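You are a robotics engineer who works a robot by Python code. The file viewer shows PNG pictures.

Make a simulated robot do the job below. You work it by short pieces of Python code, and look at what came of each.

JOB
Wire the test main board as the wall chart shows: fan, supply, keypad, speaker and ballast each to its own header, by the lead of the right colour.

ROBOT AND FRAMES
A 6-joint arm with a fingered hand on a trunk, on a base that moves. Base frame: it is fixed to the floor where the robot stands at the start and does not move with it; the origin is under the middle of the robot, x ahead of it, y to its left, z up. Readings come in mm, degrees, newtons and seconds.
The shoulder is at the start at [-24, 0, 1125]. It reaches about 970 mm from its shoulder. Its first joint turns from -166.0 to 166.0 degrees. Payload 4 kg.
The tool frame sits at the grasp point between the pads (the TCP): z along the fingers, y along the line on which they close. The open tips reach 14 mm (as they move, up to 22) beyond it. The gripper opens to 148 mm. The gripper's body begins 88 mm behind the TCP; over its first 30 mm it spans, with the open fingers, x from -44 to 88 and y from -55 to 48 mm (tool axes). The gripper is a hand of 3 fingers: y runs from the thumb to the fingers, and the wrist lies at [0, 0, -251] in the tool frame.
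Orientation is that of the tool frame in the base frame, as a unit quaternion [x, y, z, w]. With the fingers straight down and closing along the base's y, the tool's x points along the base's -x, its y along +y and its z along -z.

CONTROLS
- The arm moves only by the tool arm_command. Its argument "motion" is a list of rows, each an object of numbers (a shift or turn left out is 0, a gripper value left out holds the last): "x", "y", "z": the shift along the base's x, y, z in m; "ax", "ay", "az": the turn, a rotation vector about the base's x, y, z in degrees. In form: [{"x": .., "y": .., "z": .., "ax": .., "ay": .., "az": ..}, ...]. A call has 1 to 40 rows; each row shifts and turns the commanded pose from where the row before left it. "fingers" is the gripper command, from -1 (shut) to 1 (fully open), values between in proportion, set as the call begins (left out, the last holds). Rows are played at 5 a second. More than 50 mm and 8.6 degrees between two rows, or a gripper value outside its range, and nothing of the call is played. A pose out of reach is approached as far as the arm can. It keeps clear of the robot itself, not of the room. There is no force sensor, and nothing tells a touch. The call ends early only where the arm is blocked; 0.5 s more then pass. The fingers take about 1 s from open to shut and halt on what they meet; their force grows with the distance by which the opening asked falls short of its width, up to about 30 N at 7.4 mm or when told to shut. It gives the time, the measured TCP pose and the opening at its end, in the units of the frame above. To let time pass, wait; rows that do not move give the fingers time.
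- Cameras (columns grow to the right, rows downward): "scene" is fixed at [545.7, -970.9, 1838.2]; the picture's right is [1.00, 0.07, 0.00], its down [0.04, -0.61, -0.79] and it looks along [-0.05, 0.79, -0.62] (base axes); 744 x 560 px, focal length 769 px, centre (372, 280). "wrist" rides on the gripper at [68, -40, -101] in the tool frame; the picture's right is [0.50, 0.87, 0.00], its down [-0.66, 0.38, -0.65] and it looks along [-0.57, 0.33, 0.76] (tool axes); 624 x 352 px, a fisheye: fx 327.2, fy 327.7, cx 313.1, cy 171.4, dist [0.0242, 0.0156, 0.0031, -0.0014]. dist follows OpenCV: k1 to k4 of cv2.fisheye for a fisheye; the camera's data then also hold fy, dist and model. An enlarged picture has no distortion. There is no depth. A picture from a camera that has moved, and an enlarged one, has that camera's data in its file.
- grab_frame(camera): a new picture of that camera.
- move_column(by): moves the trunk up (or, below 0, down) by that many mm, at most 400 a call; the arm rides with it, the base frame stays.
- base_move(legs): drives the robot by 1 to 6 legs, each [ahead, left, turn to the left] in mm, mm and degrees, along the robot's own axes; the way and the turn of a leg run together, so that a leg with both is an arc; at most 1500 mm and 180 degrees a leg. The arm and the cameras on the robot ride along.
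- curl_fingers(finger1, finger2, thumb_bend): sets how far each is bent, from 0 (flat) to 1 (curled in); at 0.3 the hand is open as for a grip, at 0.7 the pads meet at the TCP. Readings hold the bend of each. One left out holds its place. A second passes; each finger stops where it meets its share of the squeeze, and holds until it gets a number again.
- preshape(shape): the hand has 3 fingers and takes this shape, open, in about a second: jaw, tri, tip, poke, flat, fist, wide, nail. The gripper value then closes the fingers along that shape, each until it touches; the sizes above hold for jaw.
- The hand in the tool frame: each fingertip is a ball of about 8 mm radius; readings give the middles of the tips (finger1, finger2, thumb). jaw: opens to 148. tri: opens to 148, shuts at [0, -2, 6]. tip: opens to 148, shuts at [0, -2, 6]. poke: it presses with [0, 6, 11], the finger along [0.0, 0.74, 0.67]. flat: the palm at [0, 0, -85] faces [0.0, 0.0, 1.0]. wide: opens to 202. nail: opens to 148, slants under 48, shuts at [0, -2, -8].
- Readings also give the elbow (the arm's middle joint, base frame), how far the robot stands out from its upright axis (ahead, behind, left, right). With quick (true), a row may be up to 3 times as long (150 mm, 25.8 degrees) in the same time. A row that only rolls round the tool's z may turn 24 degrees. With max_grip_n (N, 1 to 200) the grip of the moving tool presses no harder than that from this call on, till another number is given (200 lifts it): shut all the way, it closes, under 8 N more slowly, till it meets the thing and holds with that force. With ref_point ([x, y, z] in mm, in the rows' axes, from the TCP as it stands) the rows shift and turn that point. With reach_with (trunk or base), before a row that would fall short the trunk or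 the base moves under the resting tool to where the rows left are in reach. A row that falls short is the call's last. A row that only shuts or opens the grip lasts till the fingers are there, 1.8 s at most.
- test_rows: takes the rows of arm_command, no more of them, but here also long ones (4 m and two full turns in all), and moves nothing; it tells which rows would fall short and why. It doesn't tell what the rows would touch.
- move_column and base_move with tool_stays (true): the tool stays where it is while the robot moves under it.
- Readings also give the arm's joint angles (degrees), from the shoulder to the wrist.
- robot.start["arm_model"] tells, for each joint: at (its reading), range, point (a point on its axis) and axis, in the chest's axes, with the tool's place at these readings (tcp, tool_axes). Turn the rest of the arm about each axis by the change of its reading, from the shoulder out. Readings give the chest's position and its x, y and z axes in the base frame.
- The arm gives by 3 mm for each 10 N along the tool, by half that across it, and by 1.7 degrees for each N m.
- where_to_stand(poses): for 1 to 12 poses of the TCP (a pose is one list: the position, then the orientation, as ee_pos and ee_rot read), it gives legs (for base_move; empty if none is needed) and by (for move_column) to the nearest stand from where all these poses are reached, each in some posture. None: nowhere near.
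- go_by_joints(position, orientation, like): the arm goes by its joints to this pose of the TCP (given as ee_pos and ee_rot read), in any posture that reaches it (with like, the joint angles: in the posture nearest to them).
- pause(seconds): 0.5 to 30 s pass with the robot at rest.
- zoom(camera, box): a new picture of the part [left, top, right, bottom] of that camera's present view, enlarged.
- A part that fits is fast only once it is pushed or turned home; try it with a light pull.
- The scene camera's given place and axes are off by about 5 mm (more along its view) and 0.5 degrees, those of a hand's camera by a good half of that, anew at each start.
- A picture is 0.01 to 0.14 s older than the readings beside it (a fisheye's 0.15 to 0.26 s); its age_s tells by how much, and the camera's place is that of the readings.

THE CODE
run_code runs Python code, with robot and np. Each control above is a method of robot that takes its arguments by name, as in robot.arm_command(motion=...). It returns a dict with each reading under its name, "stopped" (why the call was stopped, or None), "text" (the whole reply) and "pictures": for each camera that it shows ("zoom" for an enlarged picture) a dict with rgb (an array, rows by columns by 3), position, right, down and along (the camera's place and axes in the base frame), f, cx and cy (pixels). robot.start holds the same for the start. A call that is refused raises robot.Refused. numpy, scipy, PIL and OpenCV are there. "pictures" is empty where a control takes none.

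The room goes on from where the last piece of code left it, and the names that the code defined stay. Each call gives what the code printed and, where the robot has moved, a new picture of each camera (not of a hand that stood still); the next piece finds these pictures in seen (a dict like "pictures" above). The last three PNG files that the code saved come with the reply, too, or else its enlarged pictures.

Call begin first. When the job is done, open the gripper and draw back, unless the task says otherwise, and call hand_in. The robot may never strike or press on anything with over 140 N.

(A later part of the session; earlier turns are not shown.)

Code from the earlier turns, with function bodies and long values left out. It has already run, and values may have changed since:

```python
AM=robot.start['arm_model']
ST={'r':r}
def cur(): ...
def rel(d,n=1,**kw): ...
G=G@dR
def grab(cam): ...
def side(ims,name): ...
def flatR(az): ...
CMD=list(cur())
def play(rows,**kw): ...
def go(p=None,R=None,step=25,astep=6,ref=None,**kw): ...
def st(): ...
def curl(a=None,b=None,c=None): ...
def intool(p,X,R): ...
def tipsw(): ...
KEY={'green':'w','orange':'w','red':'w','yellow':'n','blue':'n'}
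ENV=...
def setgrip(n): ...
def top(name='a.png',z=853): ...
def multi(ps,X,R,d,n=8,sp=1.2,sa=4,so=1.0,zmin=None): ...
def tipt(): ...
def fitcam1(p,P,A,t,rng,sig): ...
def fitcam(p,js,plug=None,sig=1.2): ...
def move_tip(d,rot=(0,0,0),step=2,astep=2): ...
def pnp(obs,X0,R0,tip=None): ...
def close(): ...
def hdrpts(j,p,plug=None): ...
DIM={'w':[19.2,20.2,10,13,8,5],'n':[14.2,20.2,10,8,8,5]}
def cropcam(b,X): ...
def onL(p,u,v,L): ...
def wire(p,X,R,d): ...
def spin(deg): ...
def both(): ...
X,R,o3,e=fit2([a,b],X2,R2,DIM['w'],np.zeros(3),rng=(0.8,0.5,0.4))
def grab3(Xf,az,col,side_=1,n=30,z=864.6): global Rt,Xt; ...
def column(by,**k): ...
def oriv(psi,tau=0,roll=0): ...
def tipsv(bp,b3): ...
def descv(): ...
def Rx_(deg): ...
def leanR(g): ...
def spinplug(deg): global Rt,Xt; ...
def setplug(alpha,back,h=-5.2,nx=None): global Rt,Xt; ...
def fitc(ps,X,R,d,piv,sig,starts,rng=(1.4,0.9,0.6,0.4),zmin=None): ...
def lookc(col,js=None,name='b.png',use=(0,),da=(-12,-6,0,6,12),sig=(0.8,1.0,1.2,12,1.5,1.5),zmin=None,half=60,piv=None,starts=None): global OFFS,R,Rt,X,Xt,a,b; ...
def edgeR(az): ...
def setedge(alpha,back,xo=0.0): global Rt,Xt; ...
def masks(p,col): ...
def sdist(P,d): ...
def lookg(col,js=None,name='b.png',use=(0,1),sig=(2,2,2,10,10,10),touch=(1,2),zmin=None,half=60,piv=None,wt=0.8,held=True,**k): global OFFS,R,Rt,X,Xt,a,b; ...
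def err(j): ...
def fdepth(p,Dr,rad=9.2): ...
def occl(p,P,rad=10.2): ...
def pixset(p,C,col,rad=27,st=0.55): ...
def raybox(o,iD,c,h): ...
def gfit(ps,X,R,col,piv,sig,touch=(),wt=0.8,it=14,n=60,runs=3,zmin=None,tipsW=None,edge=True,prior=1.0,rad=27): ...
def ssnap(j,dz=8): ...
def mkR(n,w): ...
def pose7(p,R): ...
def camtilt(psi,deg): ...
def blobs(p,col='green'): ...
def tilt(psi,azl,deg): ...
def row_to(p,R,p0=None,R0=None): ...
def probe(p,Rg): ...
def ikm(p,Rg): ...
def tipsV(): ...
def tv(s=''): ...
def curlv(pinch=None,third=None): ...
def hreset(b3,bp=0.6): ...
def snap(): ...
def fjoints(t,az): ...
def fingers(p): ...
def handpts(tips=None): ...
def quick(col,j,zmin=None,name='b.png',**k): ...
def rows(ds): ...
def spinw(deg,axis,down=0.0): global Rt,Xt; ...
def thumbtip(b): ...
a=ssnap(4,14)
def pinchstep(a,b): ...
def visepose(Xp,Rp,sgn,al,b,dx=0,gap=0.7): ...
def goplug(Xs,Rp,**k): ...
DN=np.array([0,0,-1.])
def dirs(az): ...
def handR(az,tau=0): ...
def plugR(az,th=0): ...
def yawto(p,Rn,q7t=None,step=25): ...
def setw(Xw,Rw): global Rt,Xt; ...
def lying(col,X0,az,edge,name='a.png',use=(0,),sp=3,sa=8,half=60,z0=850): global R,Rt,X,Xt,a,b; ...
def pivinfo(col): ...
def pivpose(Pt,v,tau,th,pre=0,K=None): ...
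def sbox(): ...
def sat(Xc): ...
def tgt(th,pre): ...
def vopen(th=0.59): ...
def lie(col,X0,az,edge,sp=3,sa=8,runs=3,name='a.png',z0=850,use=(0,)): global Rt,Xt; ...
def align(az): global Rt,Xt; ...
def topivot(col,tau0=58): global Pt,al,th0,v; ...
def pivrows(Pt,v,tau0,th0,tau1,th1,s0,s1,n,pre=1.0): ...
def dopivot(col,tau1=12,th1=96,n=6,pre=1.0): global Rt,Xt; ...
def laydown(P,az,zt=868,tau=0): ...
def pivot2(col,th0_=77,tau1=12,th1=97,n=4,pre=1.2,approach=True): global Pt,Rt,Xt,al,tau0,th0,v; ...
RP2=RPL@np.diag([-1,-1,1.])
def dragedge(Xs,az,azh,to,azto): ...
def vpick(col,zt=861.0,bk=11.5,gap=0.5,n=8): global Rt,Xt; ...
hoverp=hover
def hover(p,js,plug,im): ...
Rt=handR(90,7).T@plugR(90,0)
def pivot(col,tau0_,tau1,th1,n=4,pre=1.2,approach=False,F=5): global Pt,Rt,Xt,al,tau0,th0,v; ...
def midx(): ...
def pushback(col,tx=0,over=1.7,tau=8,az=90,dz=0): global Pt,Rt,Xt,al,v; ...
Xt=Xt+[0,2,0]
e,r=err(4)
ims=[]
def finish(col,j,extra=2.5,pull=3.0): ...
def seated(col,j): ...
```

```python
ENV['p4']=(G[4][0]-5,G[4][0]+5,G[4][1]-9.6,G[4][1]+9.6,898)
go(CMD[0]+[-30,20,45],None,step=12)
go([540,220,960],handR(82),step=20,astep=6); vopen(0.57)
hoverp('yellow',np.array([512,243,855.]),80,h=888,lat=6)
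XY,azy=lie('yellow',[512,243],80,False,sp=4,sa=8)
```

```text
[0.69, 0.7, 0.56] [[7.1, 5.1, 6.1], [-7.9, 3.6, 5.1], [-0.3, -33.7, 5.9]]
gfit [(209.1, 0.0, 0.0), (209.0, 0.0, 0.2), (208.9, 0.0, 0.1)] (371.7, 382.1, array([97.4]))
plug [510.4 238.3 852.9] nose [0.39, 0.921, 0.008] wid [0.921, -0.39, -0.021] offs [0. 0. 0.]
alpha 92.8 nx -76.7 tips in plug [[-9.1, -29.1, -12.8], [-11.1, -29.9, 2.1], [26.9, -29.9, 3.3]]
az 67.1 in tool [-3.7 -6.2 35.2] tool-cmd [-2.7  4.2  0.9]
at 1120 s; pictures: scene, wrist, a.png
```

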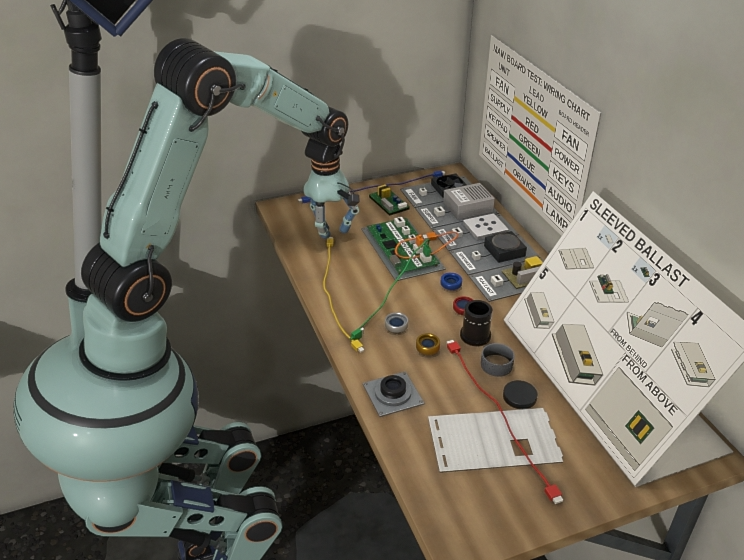

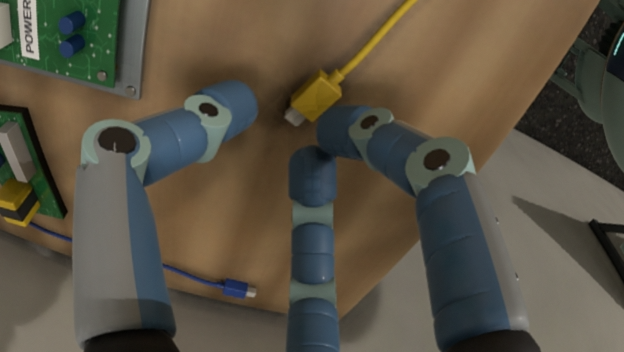

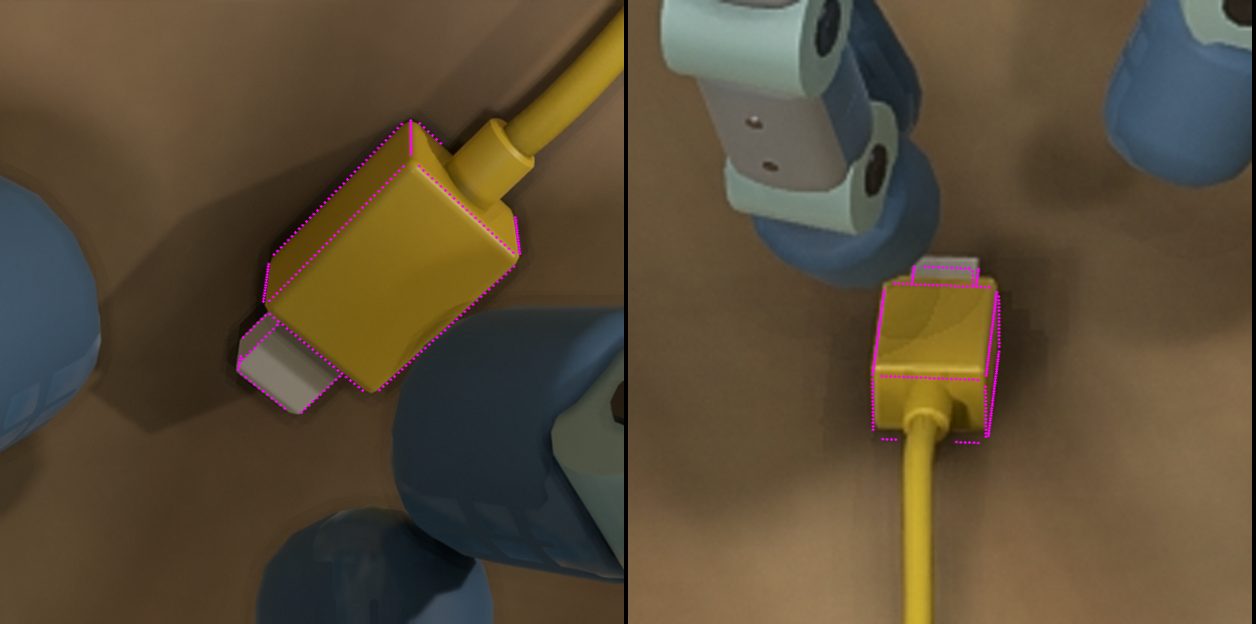

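```python
def lie(col,X0,az,edge,sp=3,sa=8,runs=3,name='a.png',z0=850,use=(0,)):
    global Xt,Rt,X
    d=DIM[KEY[col]]; w=grab('wrist'); tp,tR=w['tool']; zc=z0+(d[0]/2 if edge else 5.0)
    X0=np.array([X0[0],X0[1],zc]); R0=plugR(az) if edge else flatR(az)
    Xt=(X0-tp)@tR; Rt=tR.T@R0
    lookg(col,sig=(0.15,sp,sp,sa,1.5,0.7) if edge else (sp,0.15,sp,1.0,sa,0.7),runs=runs,held=False,use=use,name=name)
    c=a['position']; C=X-10*R[:,2]; X=X+(C-c)*((zc-c[2])/(C[2]-c[2])-1); Xt,Rt=intool(a,X,R)
    az=np.degrees(np.arctan2(R[1,2],R[0,2])); print('az',round(az,1),'X',X,'in tool',Xt,'tool-cmd',tp-CMD[0]); return X.copy(),az
def rollup(col,rad=17.0,b0=6,b1=58,zoffs=0.8):
    Rh=CMD[1]; Xw=CMD[0]+Rh@Xt; Rw=Rh@Rt; l=Rh[:,1]; hw=DIM[KEY[col]][0]/2
    E=Xw-10.1*Rw[:,2]+l*hw; E[2]=850-zoffs; J=tipsV()[:2].mean(0); J=np.array([0,(J[1]+4.7)/2,6])
    def P(b,r): return E+r*(l*np.sin(np.radians(b))+np.array([0,0,np.cos(np.radians(b))]))-Rh@J
    go(P(b0,rad+6),None,step=4); go(P(b0,rad),None,step=2); ims=[snap(),sat(E+[0,0,8])]
    def arc(bs,r):
        ps=[CMD[0]]+[P(b,r) for b in bs]; play(rows(np.diff(ps,axis=0)))
    arc(np.linspace(b0,32,5)[1:],rad); ims+=[sat(E+[0,0,8])]
    arc(np.linspace(32,b1,5)[1:],rad+0.8); ims+=[sat(E+[0,0,8])]; side(ims,'b.png'); st()
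hoverp('yellow',XY,azy,h=884,lat=2)
XY,azy=lie('yellow',XY,azy,False,sp=2,sa=3,runs=2)
rollup('yellow')
```

```text
gfit [(167.1, 0.0, 0.0), (166.1, 0.3, 1.7)] (297.8, 300.0, array([78.1]))
plug [510.3 237.3 853.8] nose [0.405, 0.914, 0.014] wid [0.914, -0.405, -0.009] offs [0. 0. 0.]
alpha 127.3 nx -88.6 tips in plug [[-8.1, -25.2, -15.7], [-6.9, -26.0, -0.6], [30.6, -25.5, -7.5]]
az 66.1 X [510.4 236.6 855.1] in tool [-8.1 -3.5 29.8] tool-cmd [-2.5  3.1  1.7]
t 1125.6 p [490.3 234.4 865.1] -cmd [-2.4  3.3  0.5] [-0.   0.1  0.4] q [-25.5, 13.0, 0.0, 110.8, -6.7, 46.2, -127.9] tips [[8.7, 5.0, 6.5], [-9.1, 4.4, 5.7], [-0.3, -33.7, 5.9]] [0.69, 0.69, 0.56]
at 1126 s; pictures: scene, wrist, a.png, b.png
```

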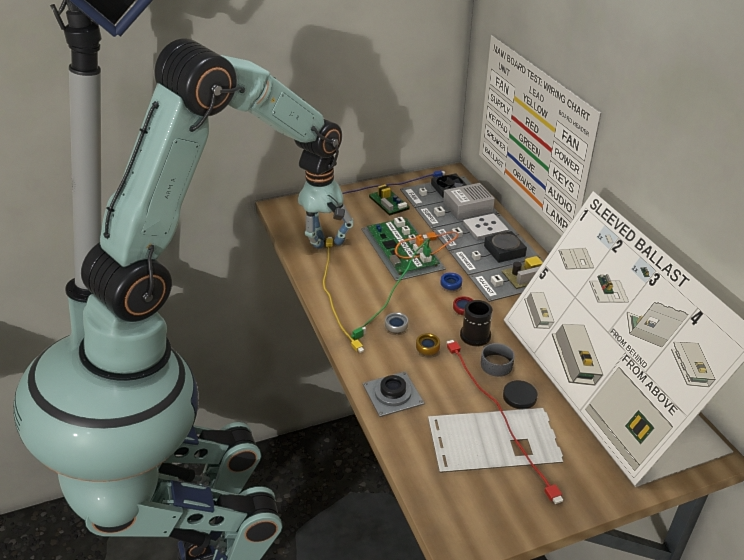

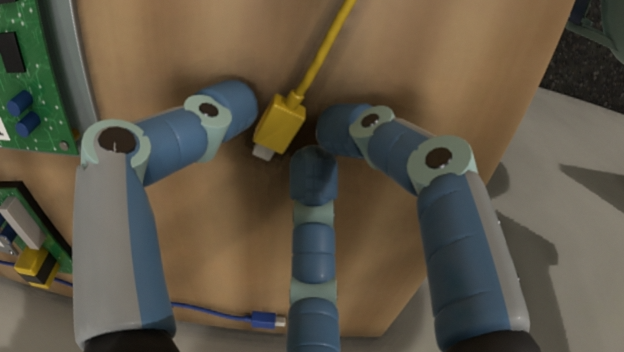

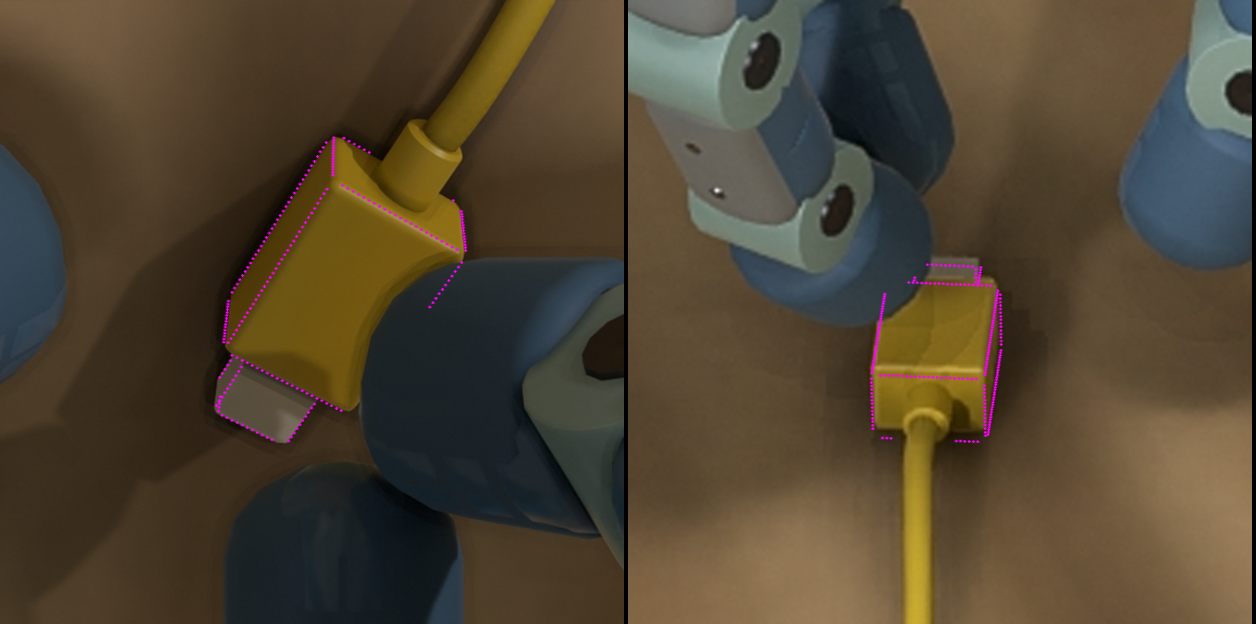

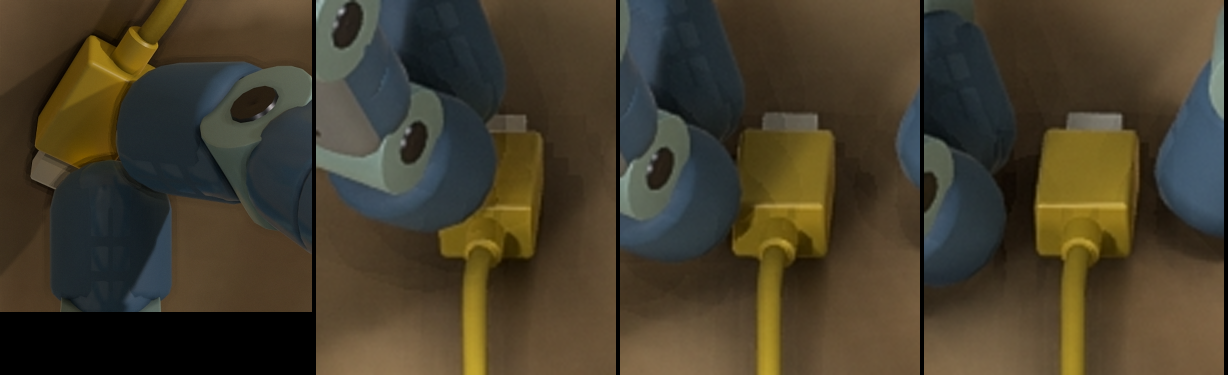

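```python
def rollup(col,rad=14.8,b0=-4,b1=52,zoffs=1.0,rad1=16.5):
    Rh=CMD[1]; Xw=CMD[0]+Rh@Xt; Rw=Rh@Rt; l=Rh[:,1]; hw=DIM[KEY[col]][0]/2
    E=Xw-10.1*Rw[:,2]+l*hw; E[2]=850-zoffs; J=np.array([0,4.7,6])
    def P(b,r): return E+r*(l*np.sin(np.radians(b))+np.array([0,0,np.cos(np.radians(b))]))-Rh@J
    go(P(b0,rad+8),None,step=4); go(P(b0,rad),None,step=2); ims=[sat(E+[0,0,8])]; print(cur()[0]-CMD[0],tipsw()[:2,2])
    def arc(bs):
        ps=[CMD[0]]+[P(b,np.interp(b,[15,b1],[rad,rad1])) for b in bs]; play(rows(np.diff(ps,axis=0)))
    for lo,hi in ((b0,15),(15,33),(33,b1)):
        arc(np.linspace(lo,hi,4)[1:]); ims+=[sat(E+[0,0,8])]
    side(ims,'b.png'); st()
rel([0,0,18],3); hoverp('yellow',XY,azy,h=884,lat=2)
XY,azy=lie('yellow',XY,azy,False,sp=2,sa=3,runs=2)
rollup('yellow')
```

```text
gfit [(161.8, 0.0, 0.0), (161.5, 0.0, 0.0)] (282.2, 283.6, array([77.6]))
plug [510.8 238.6 854. ] nose [0.386, 0.922, 0.015] wid [0.922, -0.386, -0.005] offs [0. 0. 0.]
alpha -132.0 nx -88.6 tips in plug [[-8.4, -24.5, -18.8], [-7.4, -25.0, -1.0], [30.5, -25.0, -10.4]]
az 67.3 X [510.8 237.9 855.2] in tool [-10.   -3.3  29.5] tool-cmd [-2.7  4.4  1.5]
[-0.3  1.5  5.9] [870.8 870.7]
t 1132.9 p [495.4 232.4 871.7] -cmd [-0.1  2.   6.5] [-0.2 -0.2  0.2] q [-25.3, 12.8, 0.0, 109.8, -6.8, 47.3, -127.1] tips [[6.5, 0.3, 2.7], [-8.1, 8.3, 7.1], [-0.3, -33.7, 5.9]] [0.72, 0.67, 0.56]
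at 1133 s; pictures: scene, wrist, a.png, b.png
```

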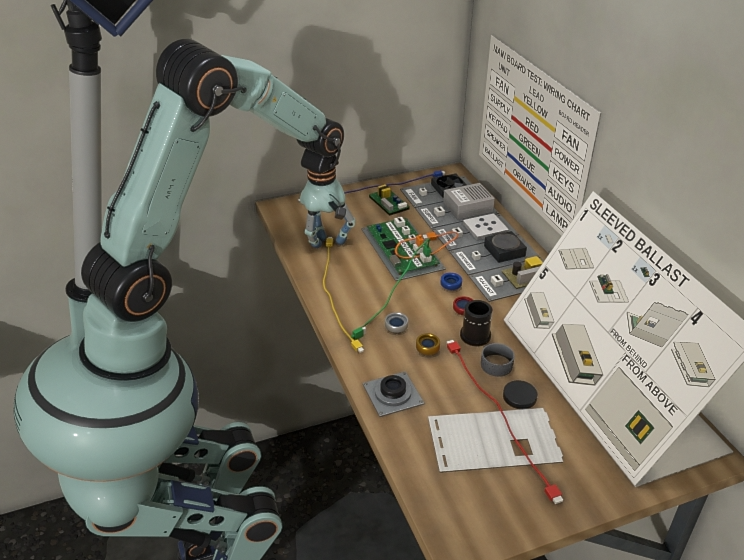

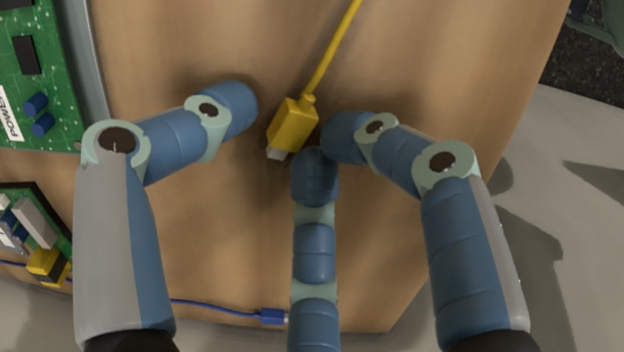

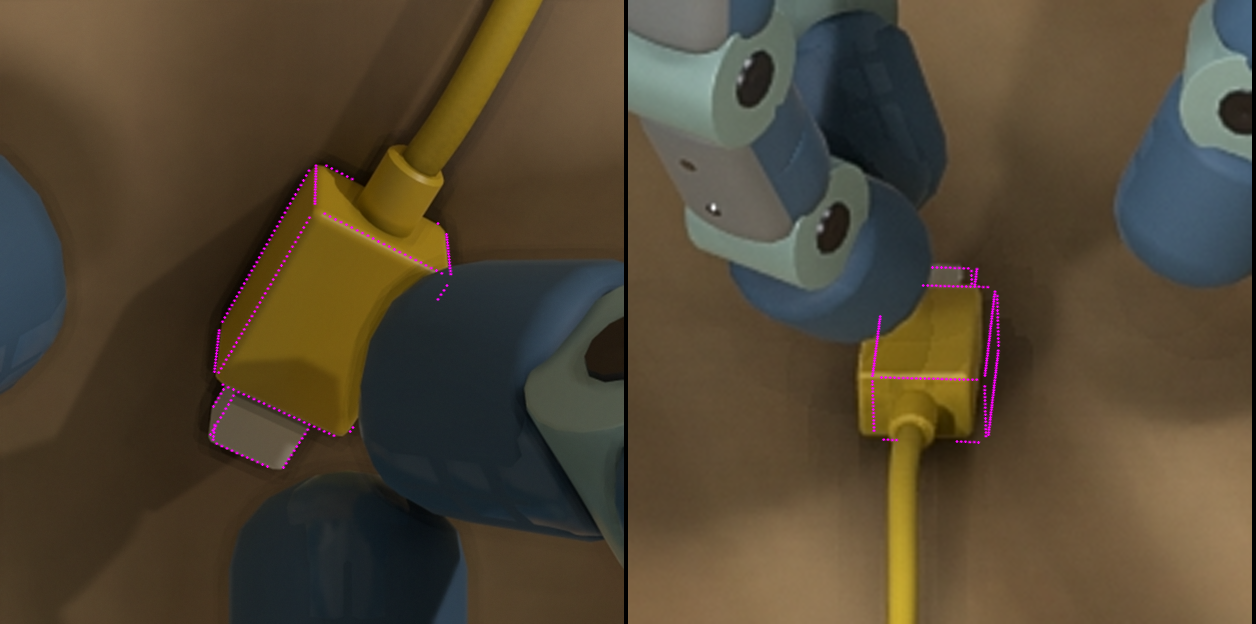

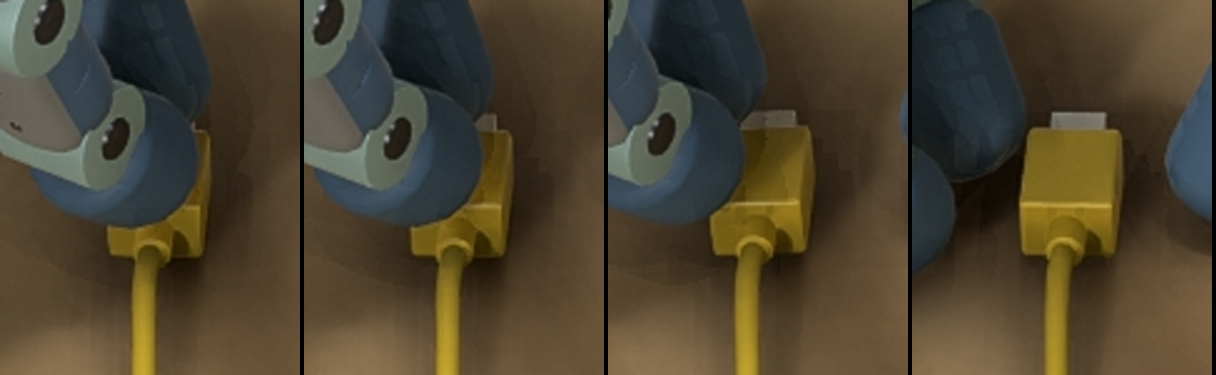

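```python
play([{}]*2); st(); rel([0,0,18],3); vopen(0.57); hoverp('yellow',XY,azy,h=884,lat=2)
XY,azy=lie('yellow',XY,azy,False,sp=2,sa=3,runs=2,use=(0,1))
Rh=CMD[1]; Xw=CMD[0]+Rh@Xt; Rw=Rh@Rt; l=Rh[:,1]; E=Xw-10.1*Rw[:,2]+l*7.1; E[2]=850; J=np.array([0,4.7,6])
ims=[]
for w in (22,20,18.5,17):
    go(E+[0,0,w]-l*1.0-Rh@J,None,step=3); play([{}]); d=np.mean([cur()[0]-CMD[0],grab('wrist')['tool'][0]-CMD[0]],0); print(w,d,ST['r']['fingertips']); ims.append(sat(E+[0,0,8]))
side(ims,'b.png')
```

```text
t 1134.0 p [493.5 232.2 866.8] -cmd [-2.1  1.8  1.6] [0.1 0.1 0.2] q [-25.3, 13.2, 0.0, 110.1, -6.6, 46.7, -127.3] tips [[8.5, 4.3, 5.0], [-7.2, 5.5, 5.6], [-0.3, -33.7, 5.9]] [0.7, 0.69, 0.56]
[0.69, 0.69, 0.56] [[7.1, 5.2, 5.6], [-7.2, 5.5, 5.6], [-0.3, -33.7, 5.9]]
gfit [(294.0, 0.0, 0.0), (276.2, 0.0, 0.5)] (489.9, 495.5, array([88.4, 57.8]))
plug [513.8 238.3 853.7] nose [0.383, 0.924, -0.011] wid [0.924, -0.383, -0.009] offs [-1.3  0.5  0.2]
alpha 13.0 nx -89.4 tips in plug [[-10.8, -25.1, -17.7], [-11.2, -25.3, -3.4], [28.0, -25.1, -10.2]]
az 67.5 X [513.9 237.6 854.9] in tool [-9.7 -5.9 29.8] tool-cmd [-2.2  4.   1.5]
22 [-2.1  3.2  2.1] [[7.1, 5.2, 5.6], [-7.2, 5.5, 5.6], [-0.3, -33.7, 5.9]]
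20 [-1.7  3.6  2. ] [[7.1, 5.2, 5.6], [-7.2, 5.5, 5.6], [-0.3, -33.7, 5.9]]
18.5 [-2.4  3.5  2.8] [[7.1, 5.2, 5.6], [-7.2, 5.5, 5.6], [-0.3, -33.7, 5.9]]
17 [-2.4  2.7  2.4] [[7.1, 5.2, 5.6], [-9.2, 5.0, 6.6], [-0.3, -33.7, 5.9]]
at 1141 s; pictures: scene, wrist, a.png, b.png
```

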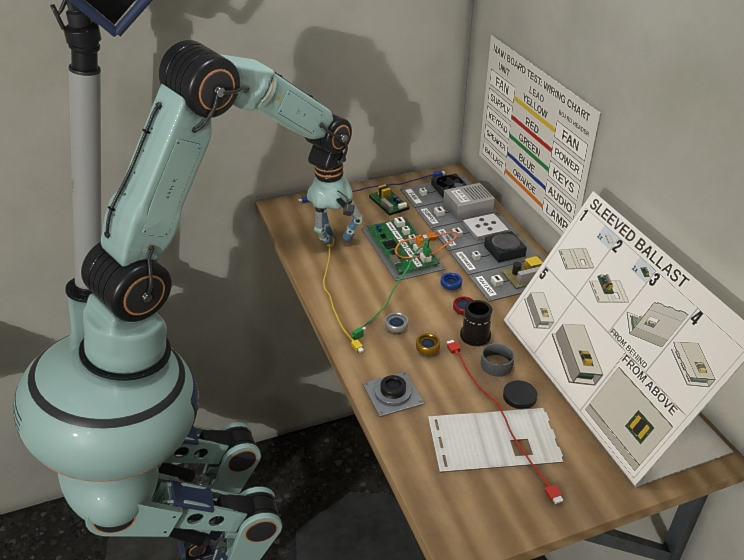

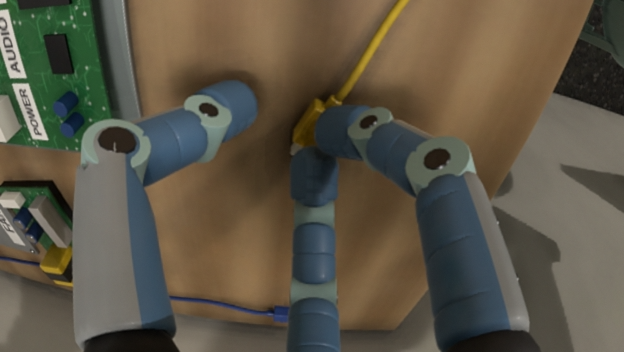

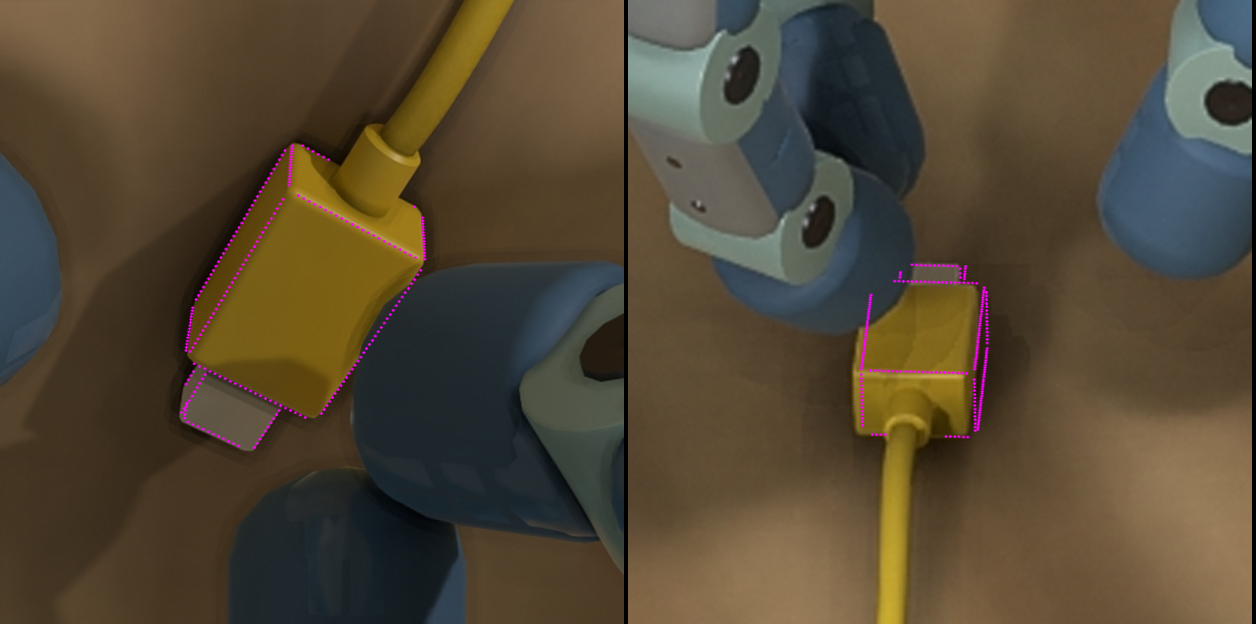

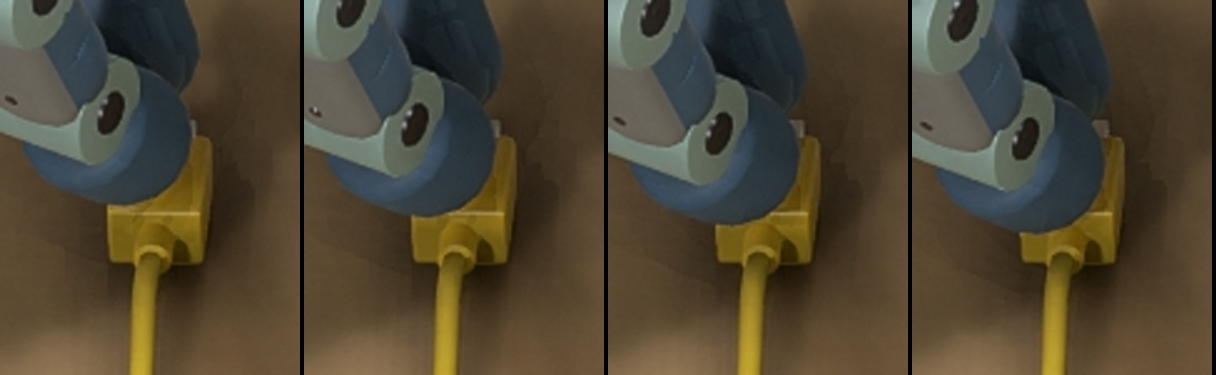

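```python
st()
ps=grab('scene'); pw=grab('wrist')
from PIL import Image
Image.fromarray(ps['rgb']).save('s.png'); Image.fromarray(pw['rgb']).save('w.png')
top('a.png')
```

```text
t 1141.1 p [508.5 227.3 875.7] -cmd [-2.6  2.5  2.7] [-0.   0.1  0.3] q [-23.9, 13.8, 0.0, 107.2, -6.0, 48.8, -130.5] tips [[7.1, 5.2, 5.6], [-9.2, 5.0, 6.6], [-0.3, -33.7, 5.9]] [0.69, 0.69, 0.56]
at 1141 s; pictures: s.png, w.png, a.png
```

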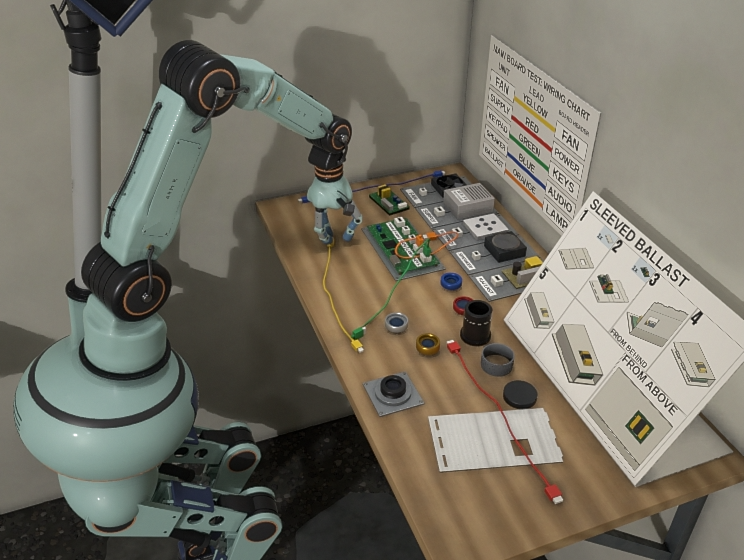

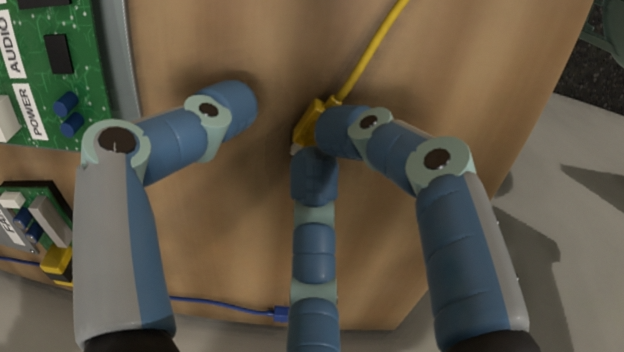

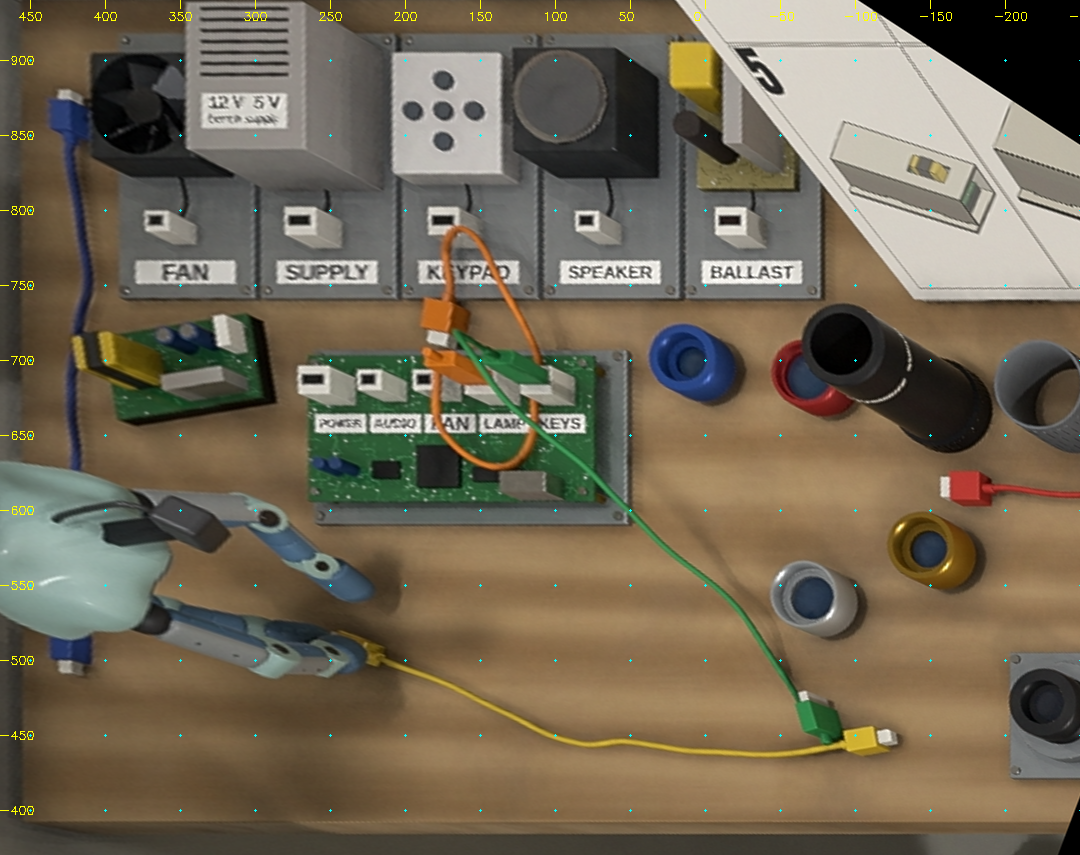

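```python
def play_src(): pass
def nR(az,th=0):
    a_,l_=dirs(az); c,s=np.cos(np.radians(th)),np.sin(np.radians(th)); return np.stack([-l_,DN*c-a_*s,a_*c+DN*s],1)
print(np.abs(nR(30)-flatR(30)).max())
rel([0,0,14],2); vopen(0.55)
X,az=lie('yellow',np.array([513,238,855.]),67.5,False)
st(); print(AM['range'])
print([np.round(j,1).tolist() for j in fjoints(tipsV()[0],30)],[np.round(j,1).tolist() for j in fjoints([0,-24,6],-90)])
```

```text
0.0
[0.69, 0.69, 0.55] [[8.6, 5.1, 6.0], [-9.2, 5.0, 6.6], [0.5, -35.4, 6.5]]
gfit [(164.3, 0.0, 0.0), (164.0, 0.0, 0.2), (163.7, 0.3, 1.7)] (283.7, 284.6, array([79.5]))
plug [511.7 239.2 854.2] nose [0.39, 0.921, 0.015] wid [0.921, -0.39, -0.006] offs [0. 0. 0.]
alpha 149.5 nx -88.9 tips in plug [[-4.8, -29.0, -19.4], [-4.9, -28.1, -1.6], [35.6, -28.5, -10.9]]
az 67.0 X [511.8 238.7 855.2] in tool [-10.7  -0.1  33.7] tool-cmd [-3.4  4.   1.9]
t 1143.1 p [507.5 229.  889.1] -cmd [-3.6  4.2  2.1] [-0.   0.1  0.3] q [-24.0, 12.6, 0.0, 106.6, -5.9, 50.7, -130.6] tips [[8.6, 5.1, 6.0], [-9.2, 5.0, 6.6], [0.5, -35.4, 6.5]] [0.69, 0.69, 0.55]
[[-164.0, 164.0], [-84.0, 118.0], [0.0, 0.0], [2.0, 147.0], [-164.0, 164.0], [-115.0, 115.0], [-172.0, 172.0]]
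[[8.6, 5.1, 6.0], [24.9, 14.5, -7.6], [40.9, 23.6, -40.3], [32.0, 18.5, -85.0]] [[0.0, -24.0, 6.0], [0.0, -39.6, -11.1], [0.0, -51.8, -42.1], [0.0, -37.0, -85.0]]
at 1143 s; pictures: scene, wrist, a.png
```

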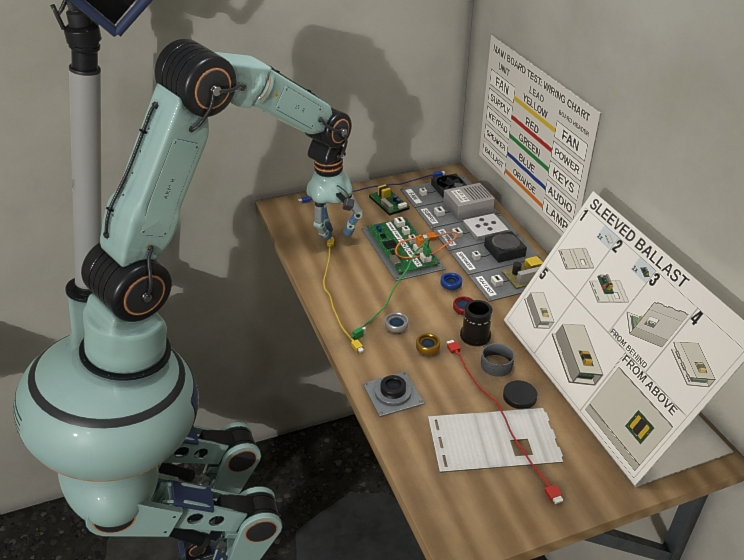

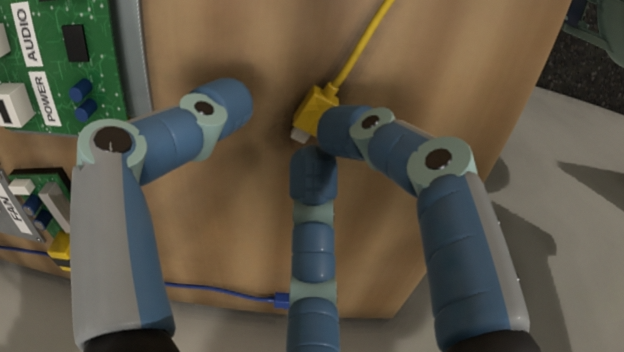

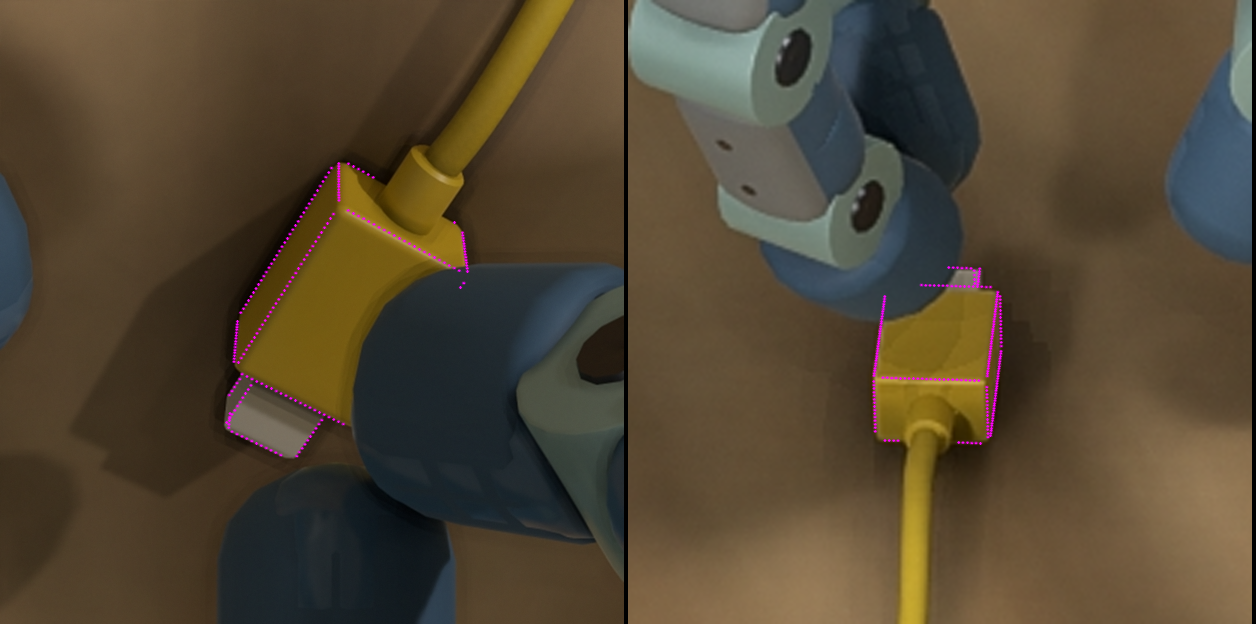

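```python
r=curl(0.696,0.696,0.55); print(r['fingertips'],r['bend'])
def npos(col,zt,bk=10.1,gap=0.6):
    Rh=CMD[1]; Xw=CMD[0]+Rh@Xt; Rw=Rh@Rt; C=Xw-bk*Rw[:,2]; C[2]=zt; hw=DIM[KEY[col]][0]/2
    t=tipsV(); m=(t[0]+t[1])/2
    return C-Rh@(m-[0,8+gap+hw,0])
Xw0=X.copy(); pg=npos('yellow',860); XwC=CMD[0]+CMD[1]@Xt
go(pg+CMD[1][:,1]*2+[0,0,8],None,step=5)
for z in (2,0,-1,-2,-3,-4):
    go(pg+CMD[1][:,1]*2+[0,0,z],None,step=3); print(z,cur()[0]-CMD[0],tipsw()[:,2],ST['r']['bend'])
    if (cur()[0]-CMD[0])[2]>3.0: break
side([sat(np.array([510,232,858.])),snap()],'b.png')
```

```text
[[8.6, 5.1, 6.0], [-9.2, 5.0, 6.6], [0.5, -35.4, 6.5]] [0.69, 0.69, 0.55]
2 [-1.   3.4  2.4] [864.7 864.1 864.1] [0.69, 0.69, 0.55]
0 [-3.1  2.2  1.6] [861.9 861.3 861.3] [0.69, 0.69, 0.55]
-1 [-0.6  4.   0.8] [860.1 859.5 859.5] [0.69, 0.69, 0.55]
-2 [-0.7  4.2  0.9] [859.2 858.6 858.6] [0.69, 0.69, 0.55]
-3 [-0.9  4.3  1.6] [858.9 859.1 858.3] [0.69, 0.69, 0.55]
-4 [-1.4  3.2  2.1] [858.4 859.6 857.8] [0.69, 0.69, 0.55]
at 1149 s; pictures: scene, wrist, b.png
```

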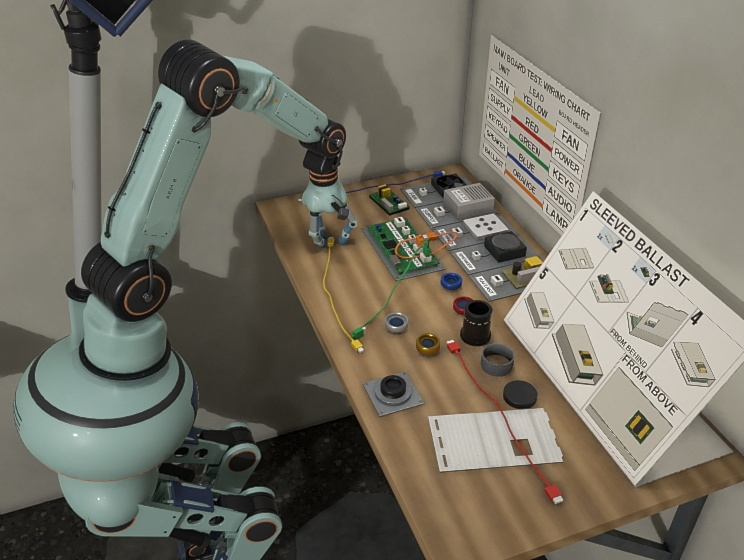

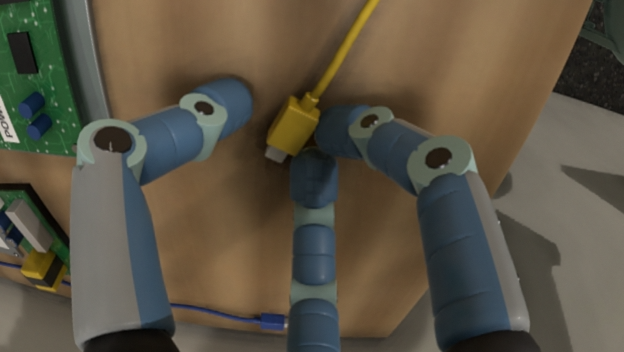

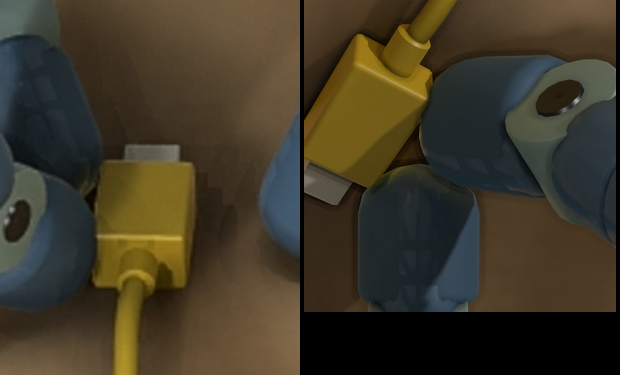

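```python
rel([0,0,2.6]); print(tipsw()[:,2])
r=curl(0.705,0.705,None); print(r['fingertips'],r['bend'])
X,az=lie('yellow',X,az,False,sp=2,sa=5)
print((tipsV()-Xt)@Rt); st()
```

```text
[858.7 860.1 859.6]
[[7.2, 4.7, 5.8], [-8.4, 3.4, 6.1], [0.5, -35.4, 6.5]] [0.7, 0.7, 0.55]
gfit [(198.1, 0.0, 0.0), (197.9, 0.4, 1.3), (197.6, 0.3, 1.3)] (373.9, 372.1, array([86.8]))
plug [513.7 237.6 854.5] nose [0.405, 0.914, 0.021] wid [0.914, -0.405, -0.006] offs [0. 0. 0.]
alpha 131.6 nx -88.1 tips in plug [[-16.5, -6.8, -17.9], [-15.6, -6.2, -2.2], [23.4, -6.1, -10.2]]
az 66.1 X [513.7 237.1 855.2] in tool [-10.  -12.4  11.6] tool-cmd [-1.1  2.6  1.9]
[[-16.7  -6.1 -17.4]
 [-15.8  -5.5  -1.8]
 [ 23.3  -5.4  -9.8]]
t 1150.7 p [498.1 232.6 866.1] -cmd [-1.5  2.6  1.2] [-0.   0.1  0.3] q [-25.0, 13.8, 0.0, 109.4, -6.4, 46.8, -128.9] tips [[7.2, 4.7, 5.8], [-8.4, 3.4, 6.1], [0.5, -35.4, 6.5]] [0.7, 0.7, 0.55]
at 1151 s; pictures: scene, wrist, a.png
```

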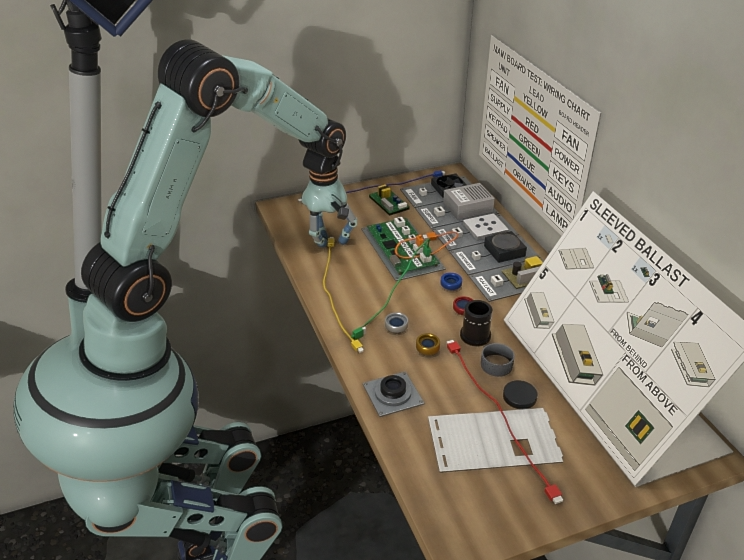

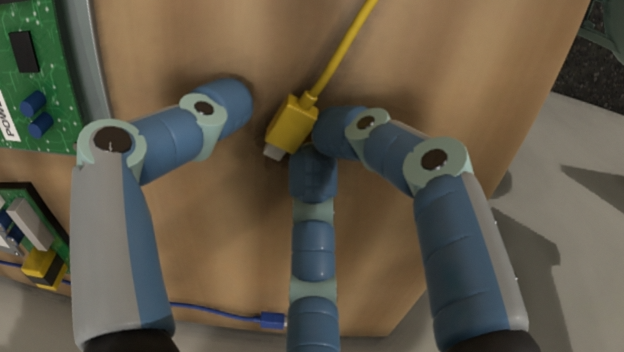

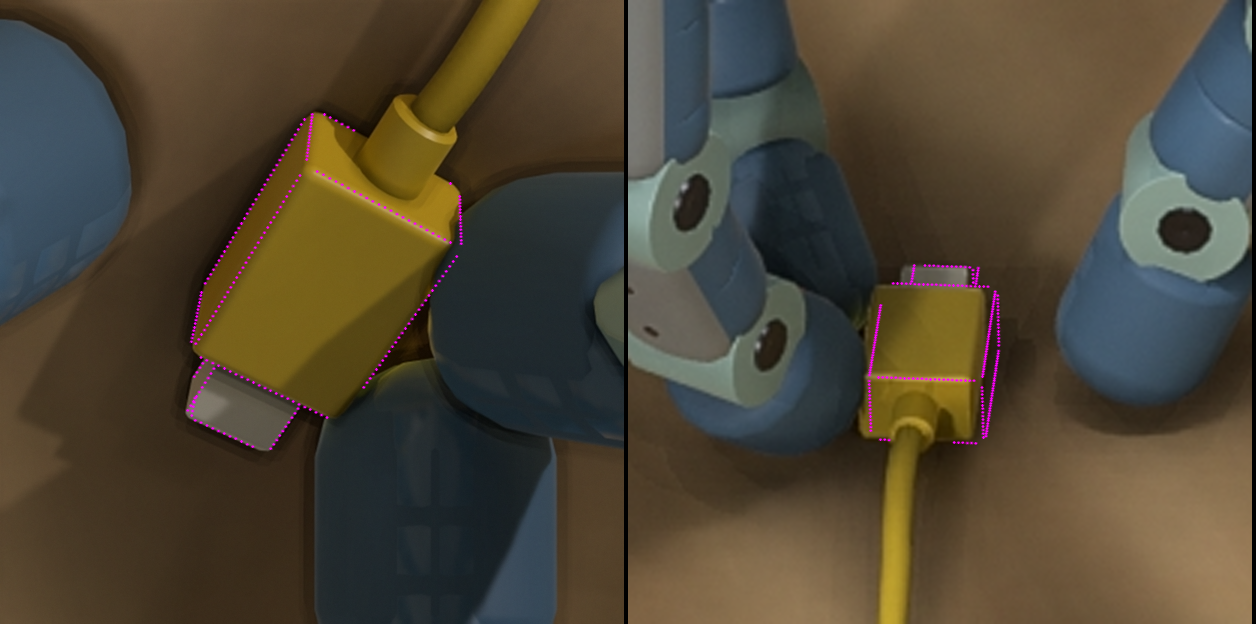

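```python
rel([0,0,-1.0]); print(tipsw()[:,2])
setgrip(6); r=curl(None,None,0.75); print(r['fingertips'],r['bend'],tipsw()[:,2])
side([sat(np.array([510,232,858.])),snap()],'b.png')
```

```text
[858.9 859.2 858.1]
[[7.2, 4.7, 5.8], [-7.5, 3.9, 6.1], [0.2, -29.9, 7.8]] [0.7, 0.7, 0.6] [861.1 860.8 859.2]
at 1153 s; pictures: scene, wrist, b.png
```

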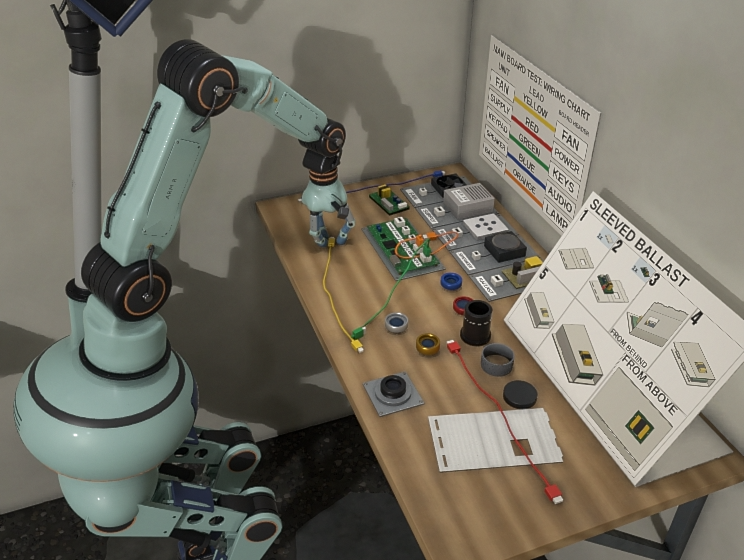

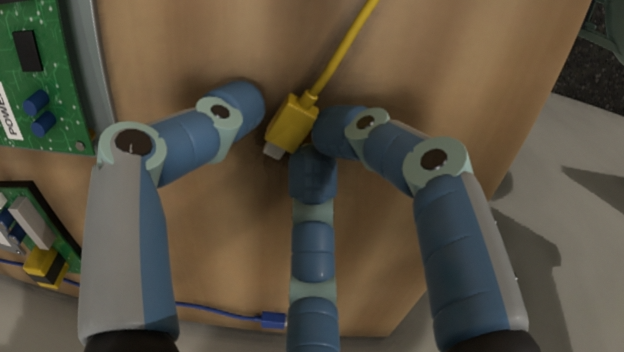

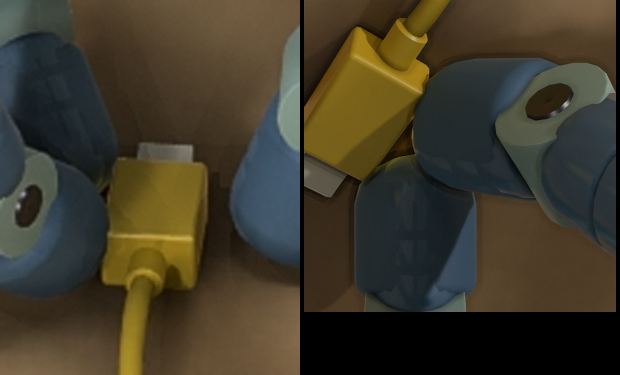

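```python
curl(None,None,0.58); print(ST['r']['fingertips'],tipsw()[:,2])
rel([0,0,1.3]); print(ST['r']['fingertips'],tipsw()[:,2])
r=curl(None,None,0.75); print(r['fingertips'],r['bend'],tipsw()[:,2])
side([sat(np.array([510,232,858.])),snap()],'b.png')
```

```text
[[7.2, 4.7, 5.8], [-7.5, 3.9, 6.1], [-0.3, -36.9, 7.6]] [860.8 860.5 859.1]
[[7.2, 4.7, 5.8], [-7.5, 3.9, 6.1], [0.2, -34.7, 7.2]] [861.3 861.  860. ]
[[7.2, 4.7, 5.8], [-7.5, 3.9, 6.1], [0.6, -31.9, 8.1]] [0.7, 0.7, 0.6] [861.9 861.6 859.6]
at 1156 s; pictures: scene, wrist, b.png
```

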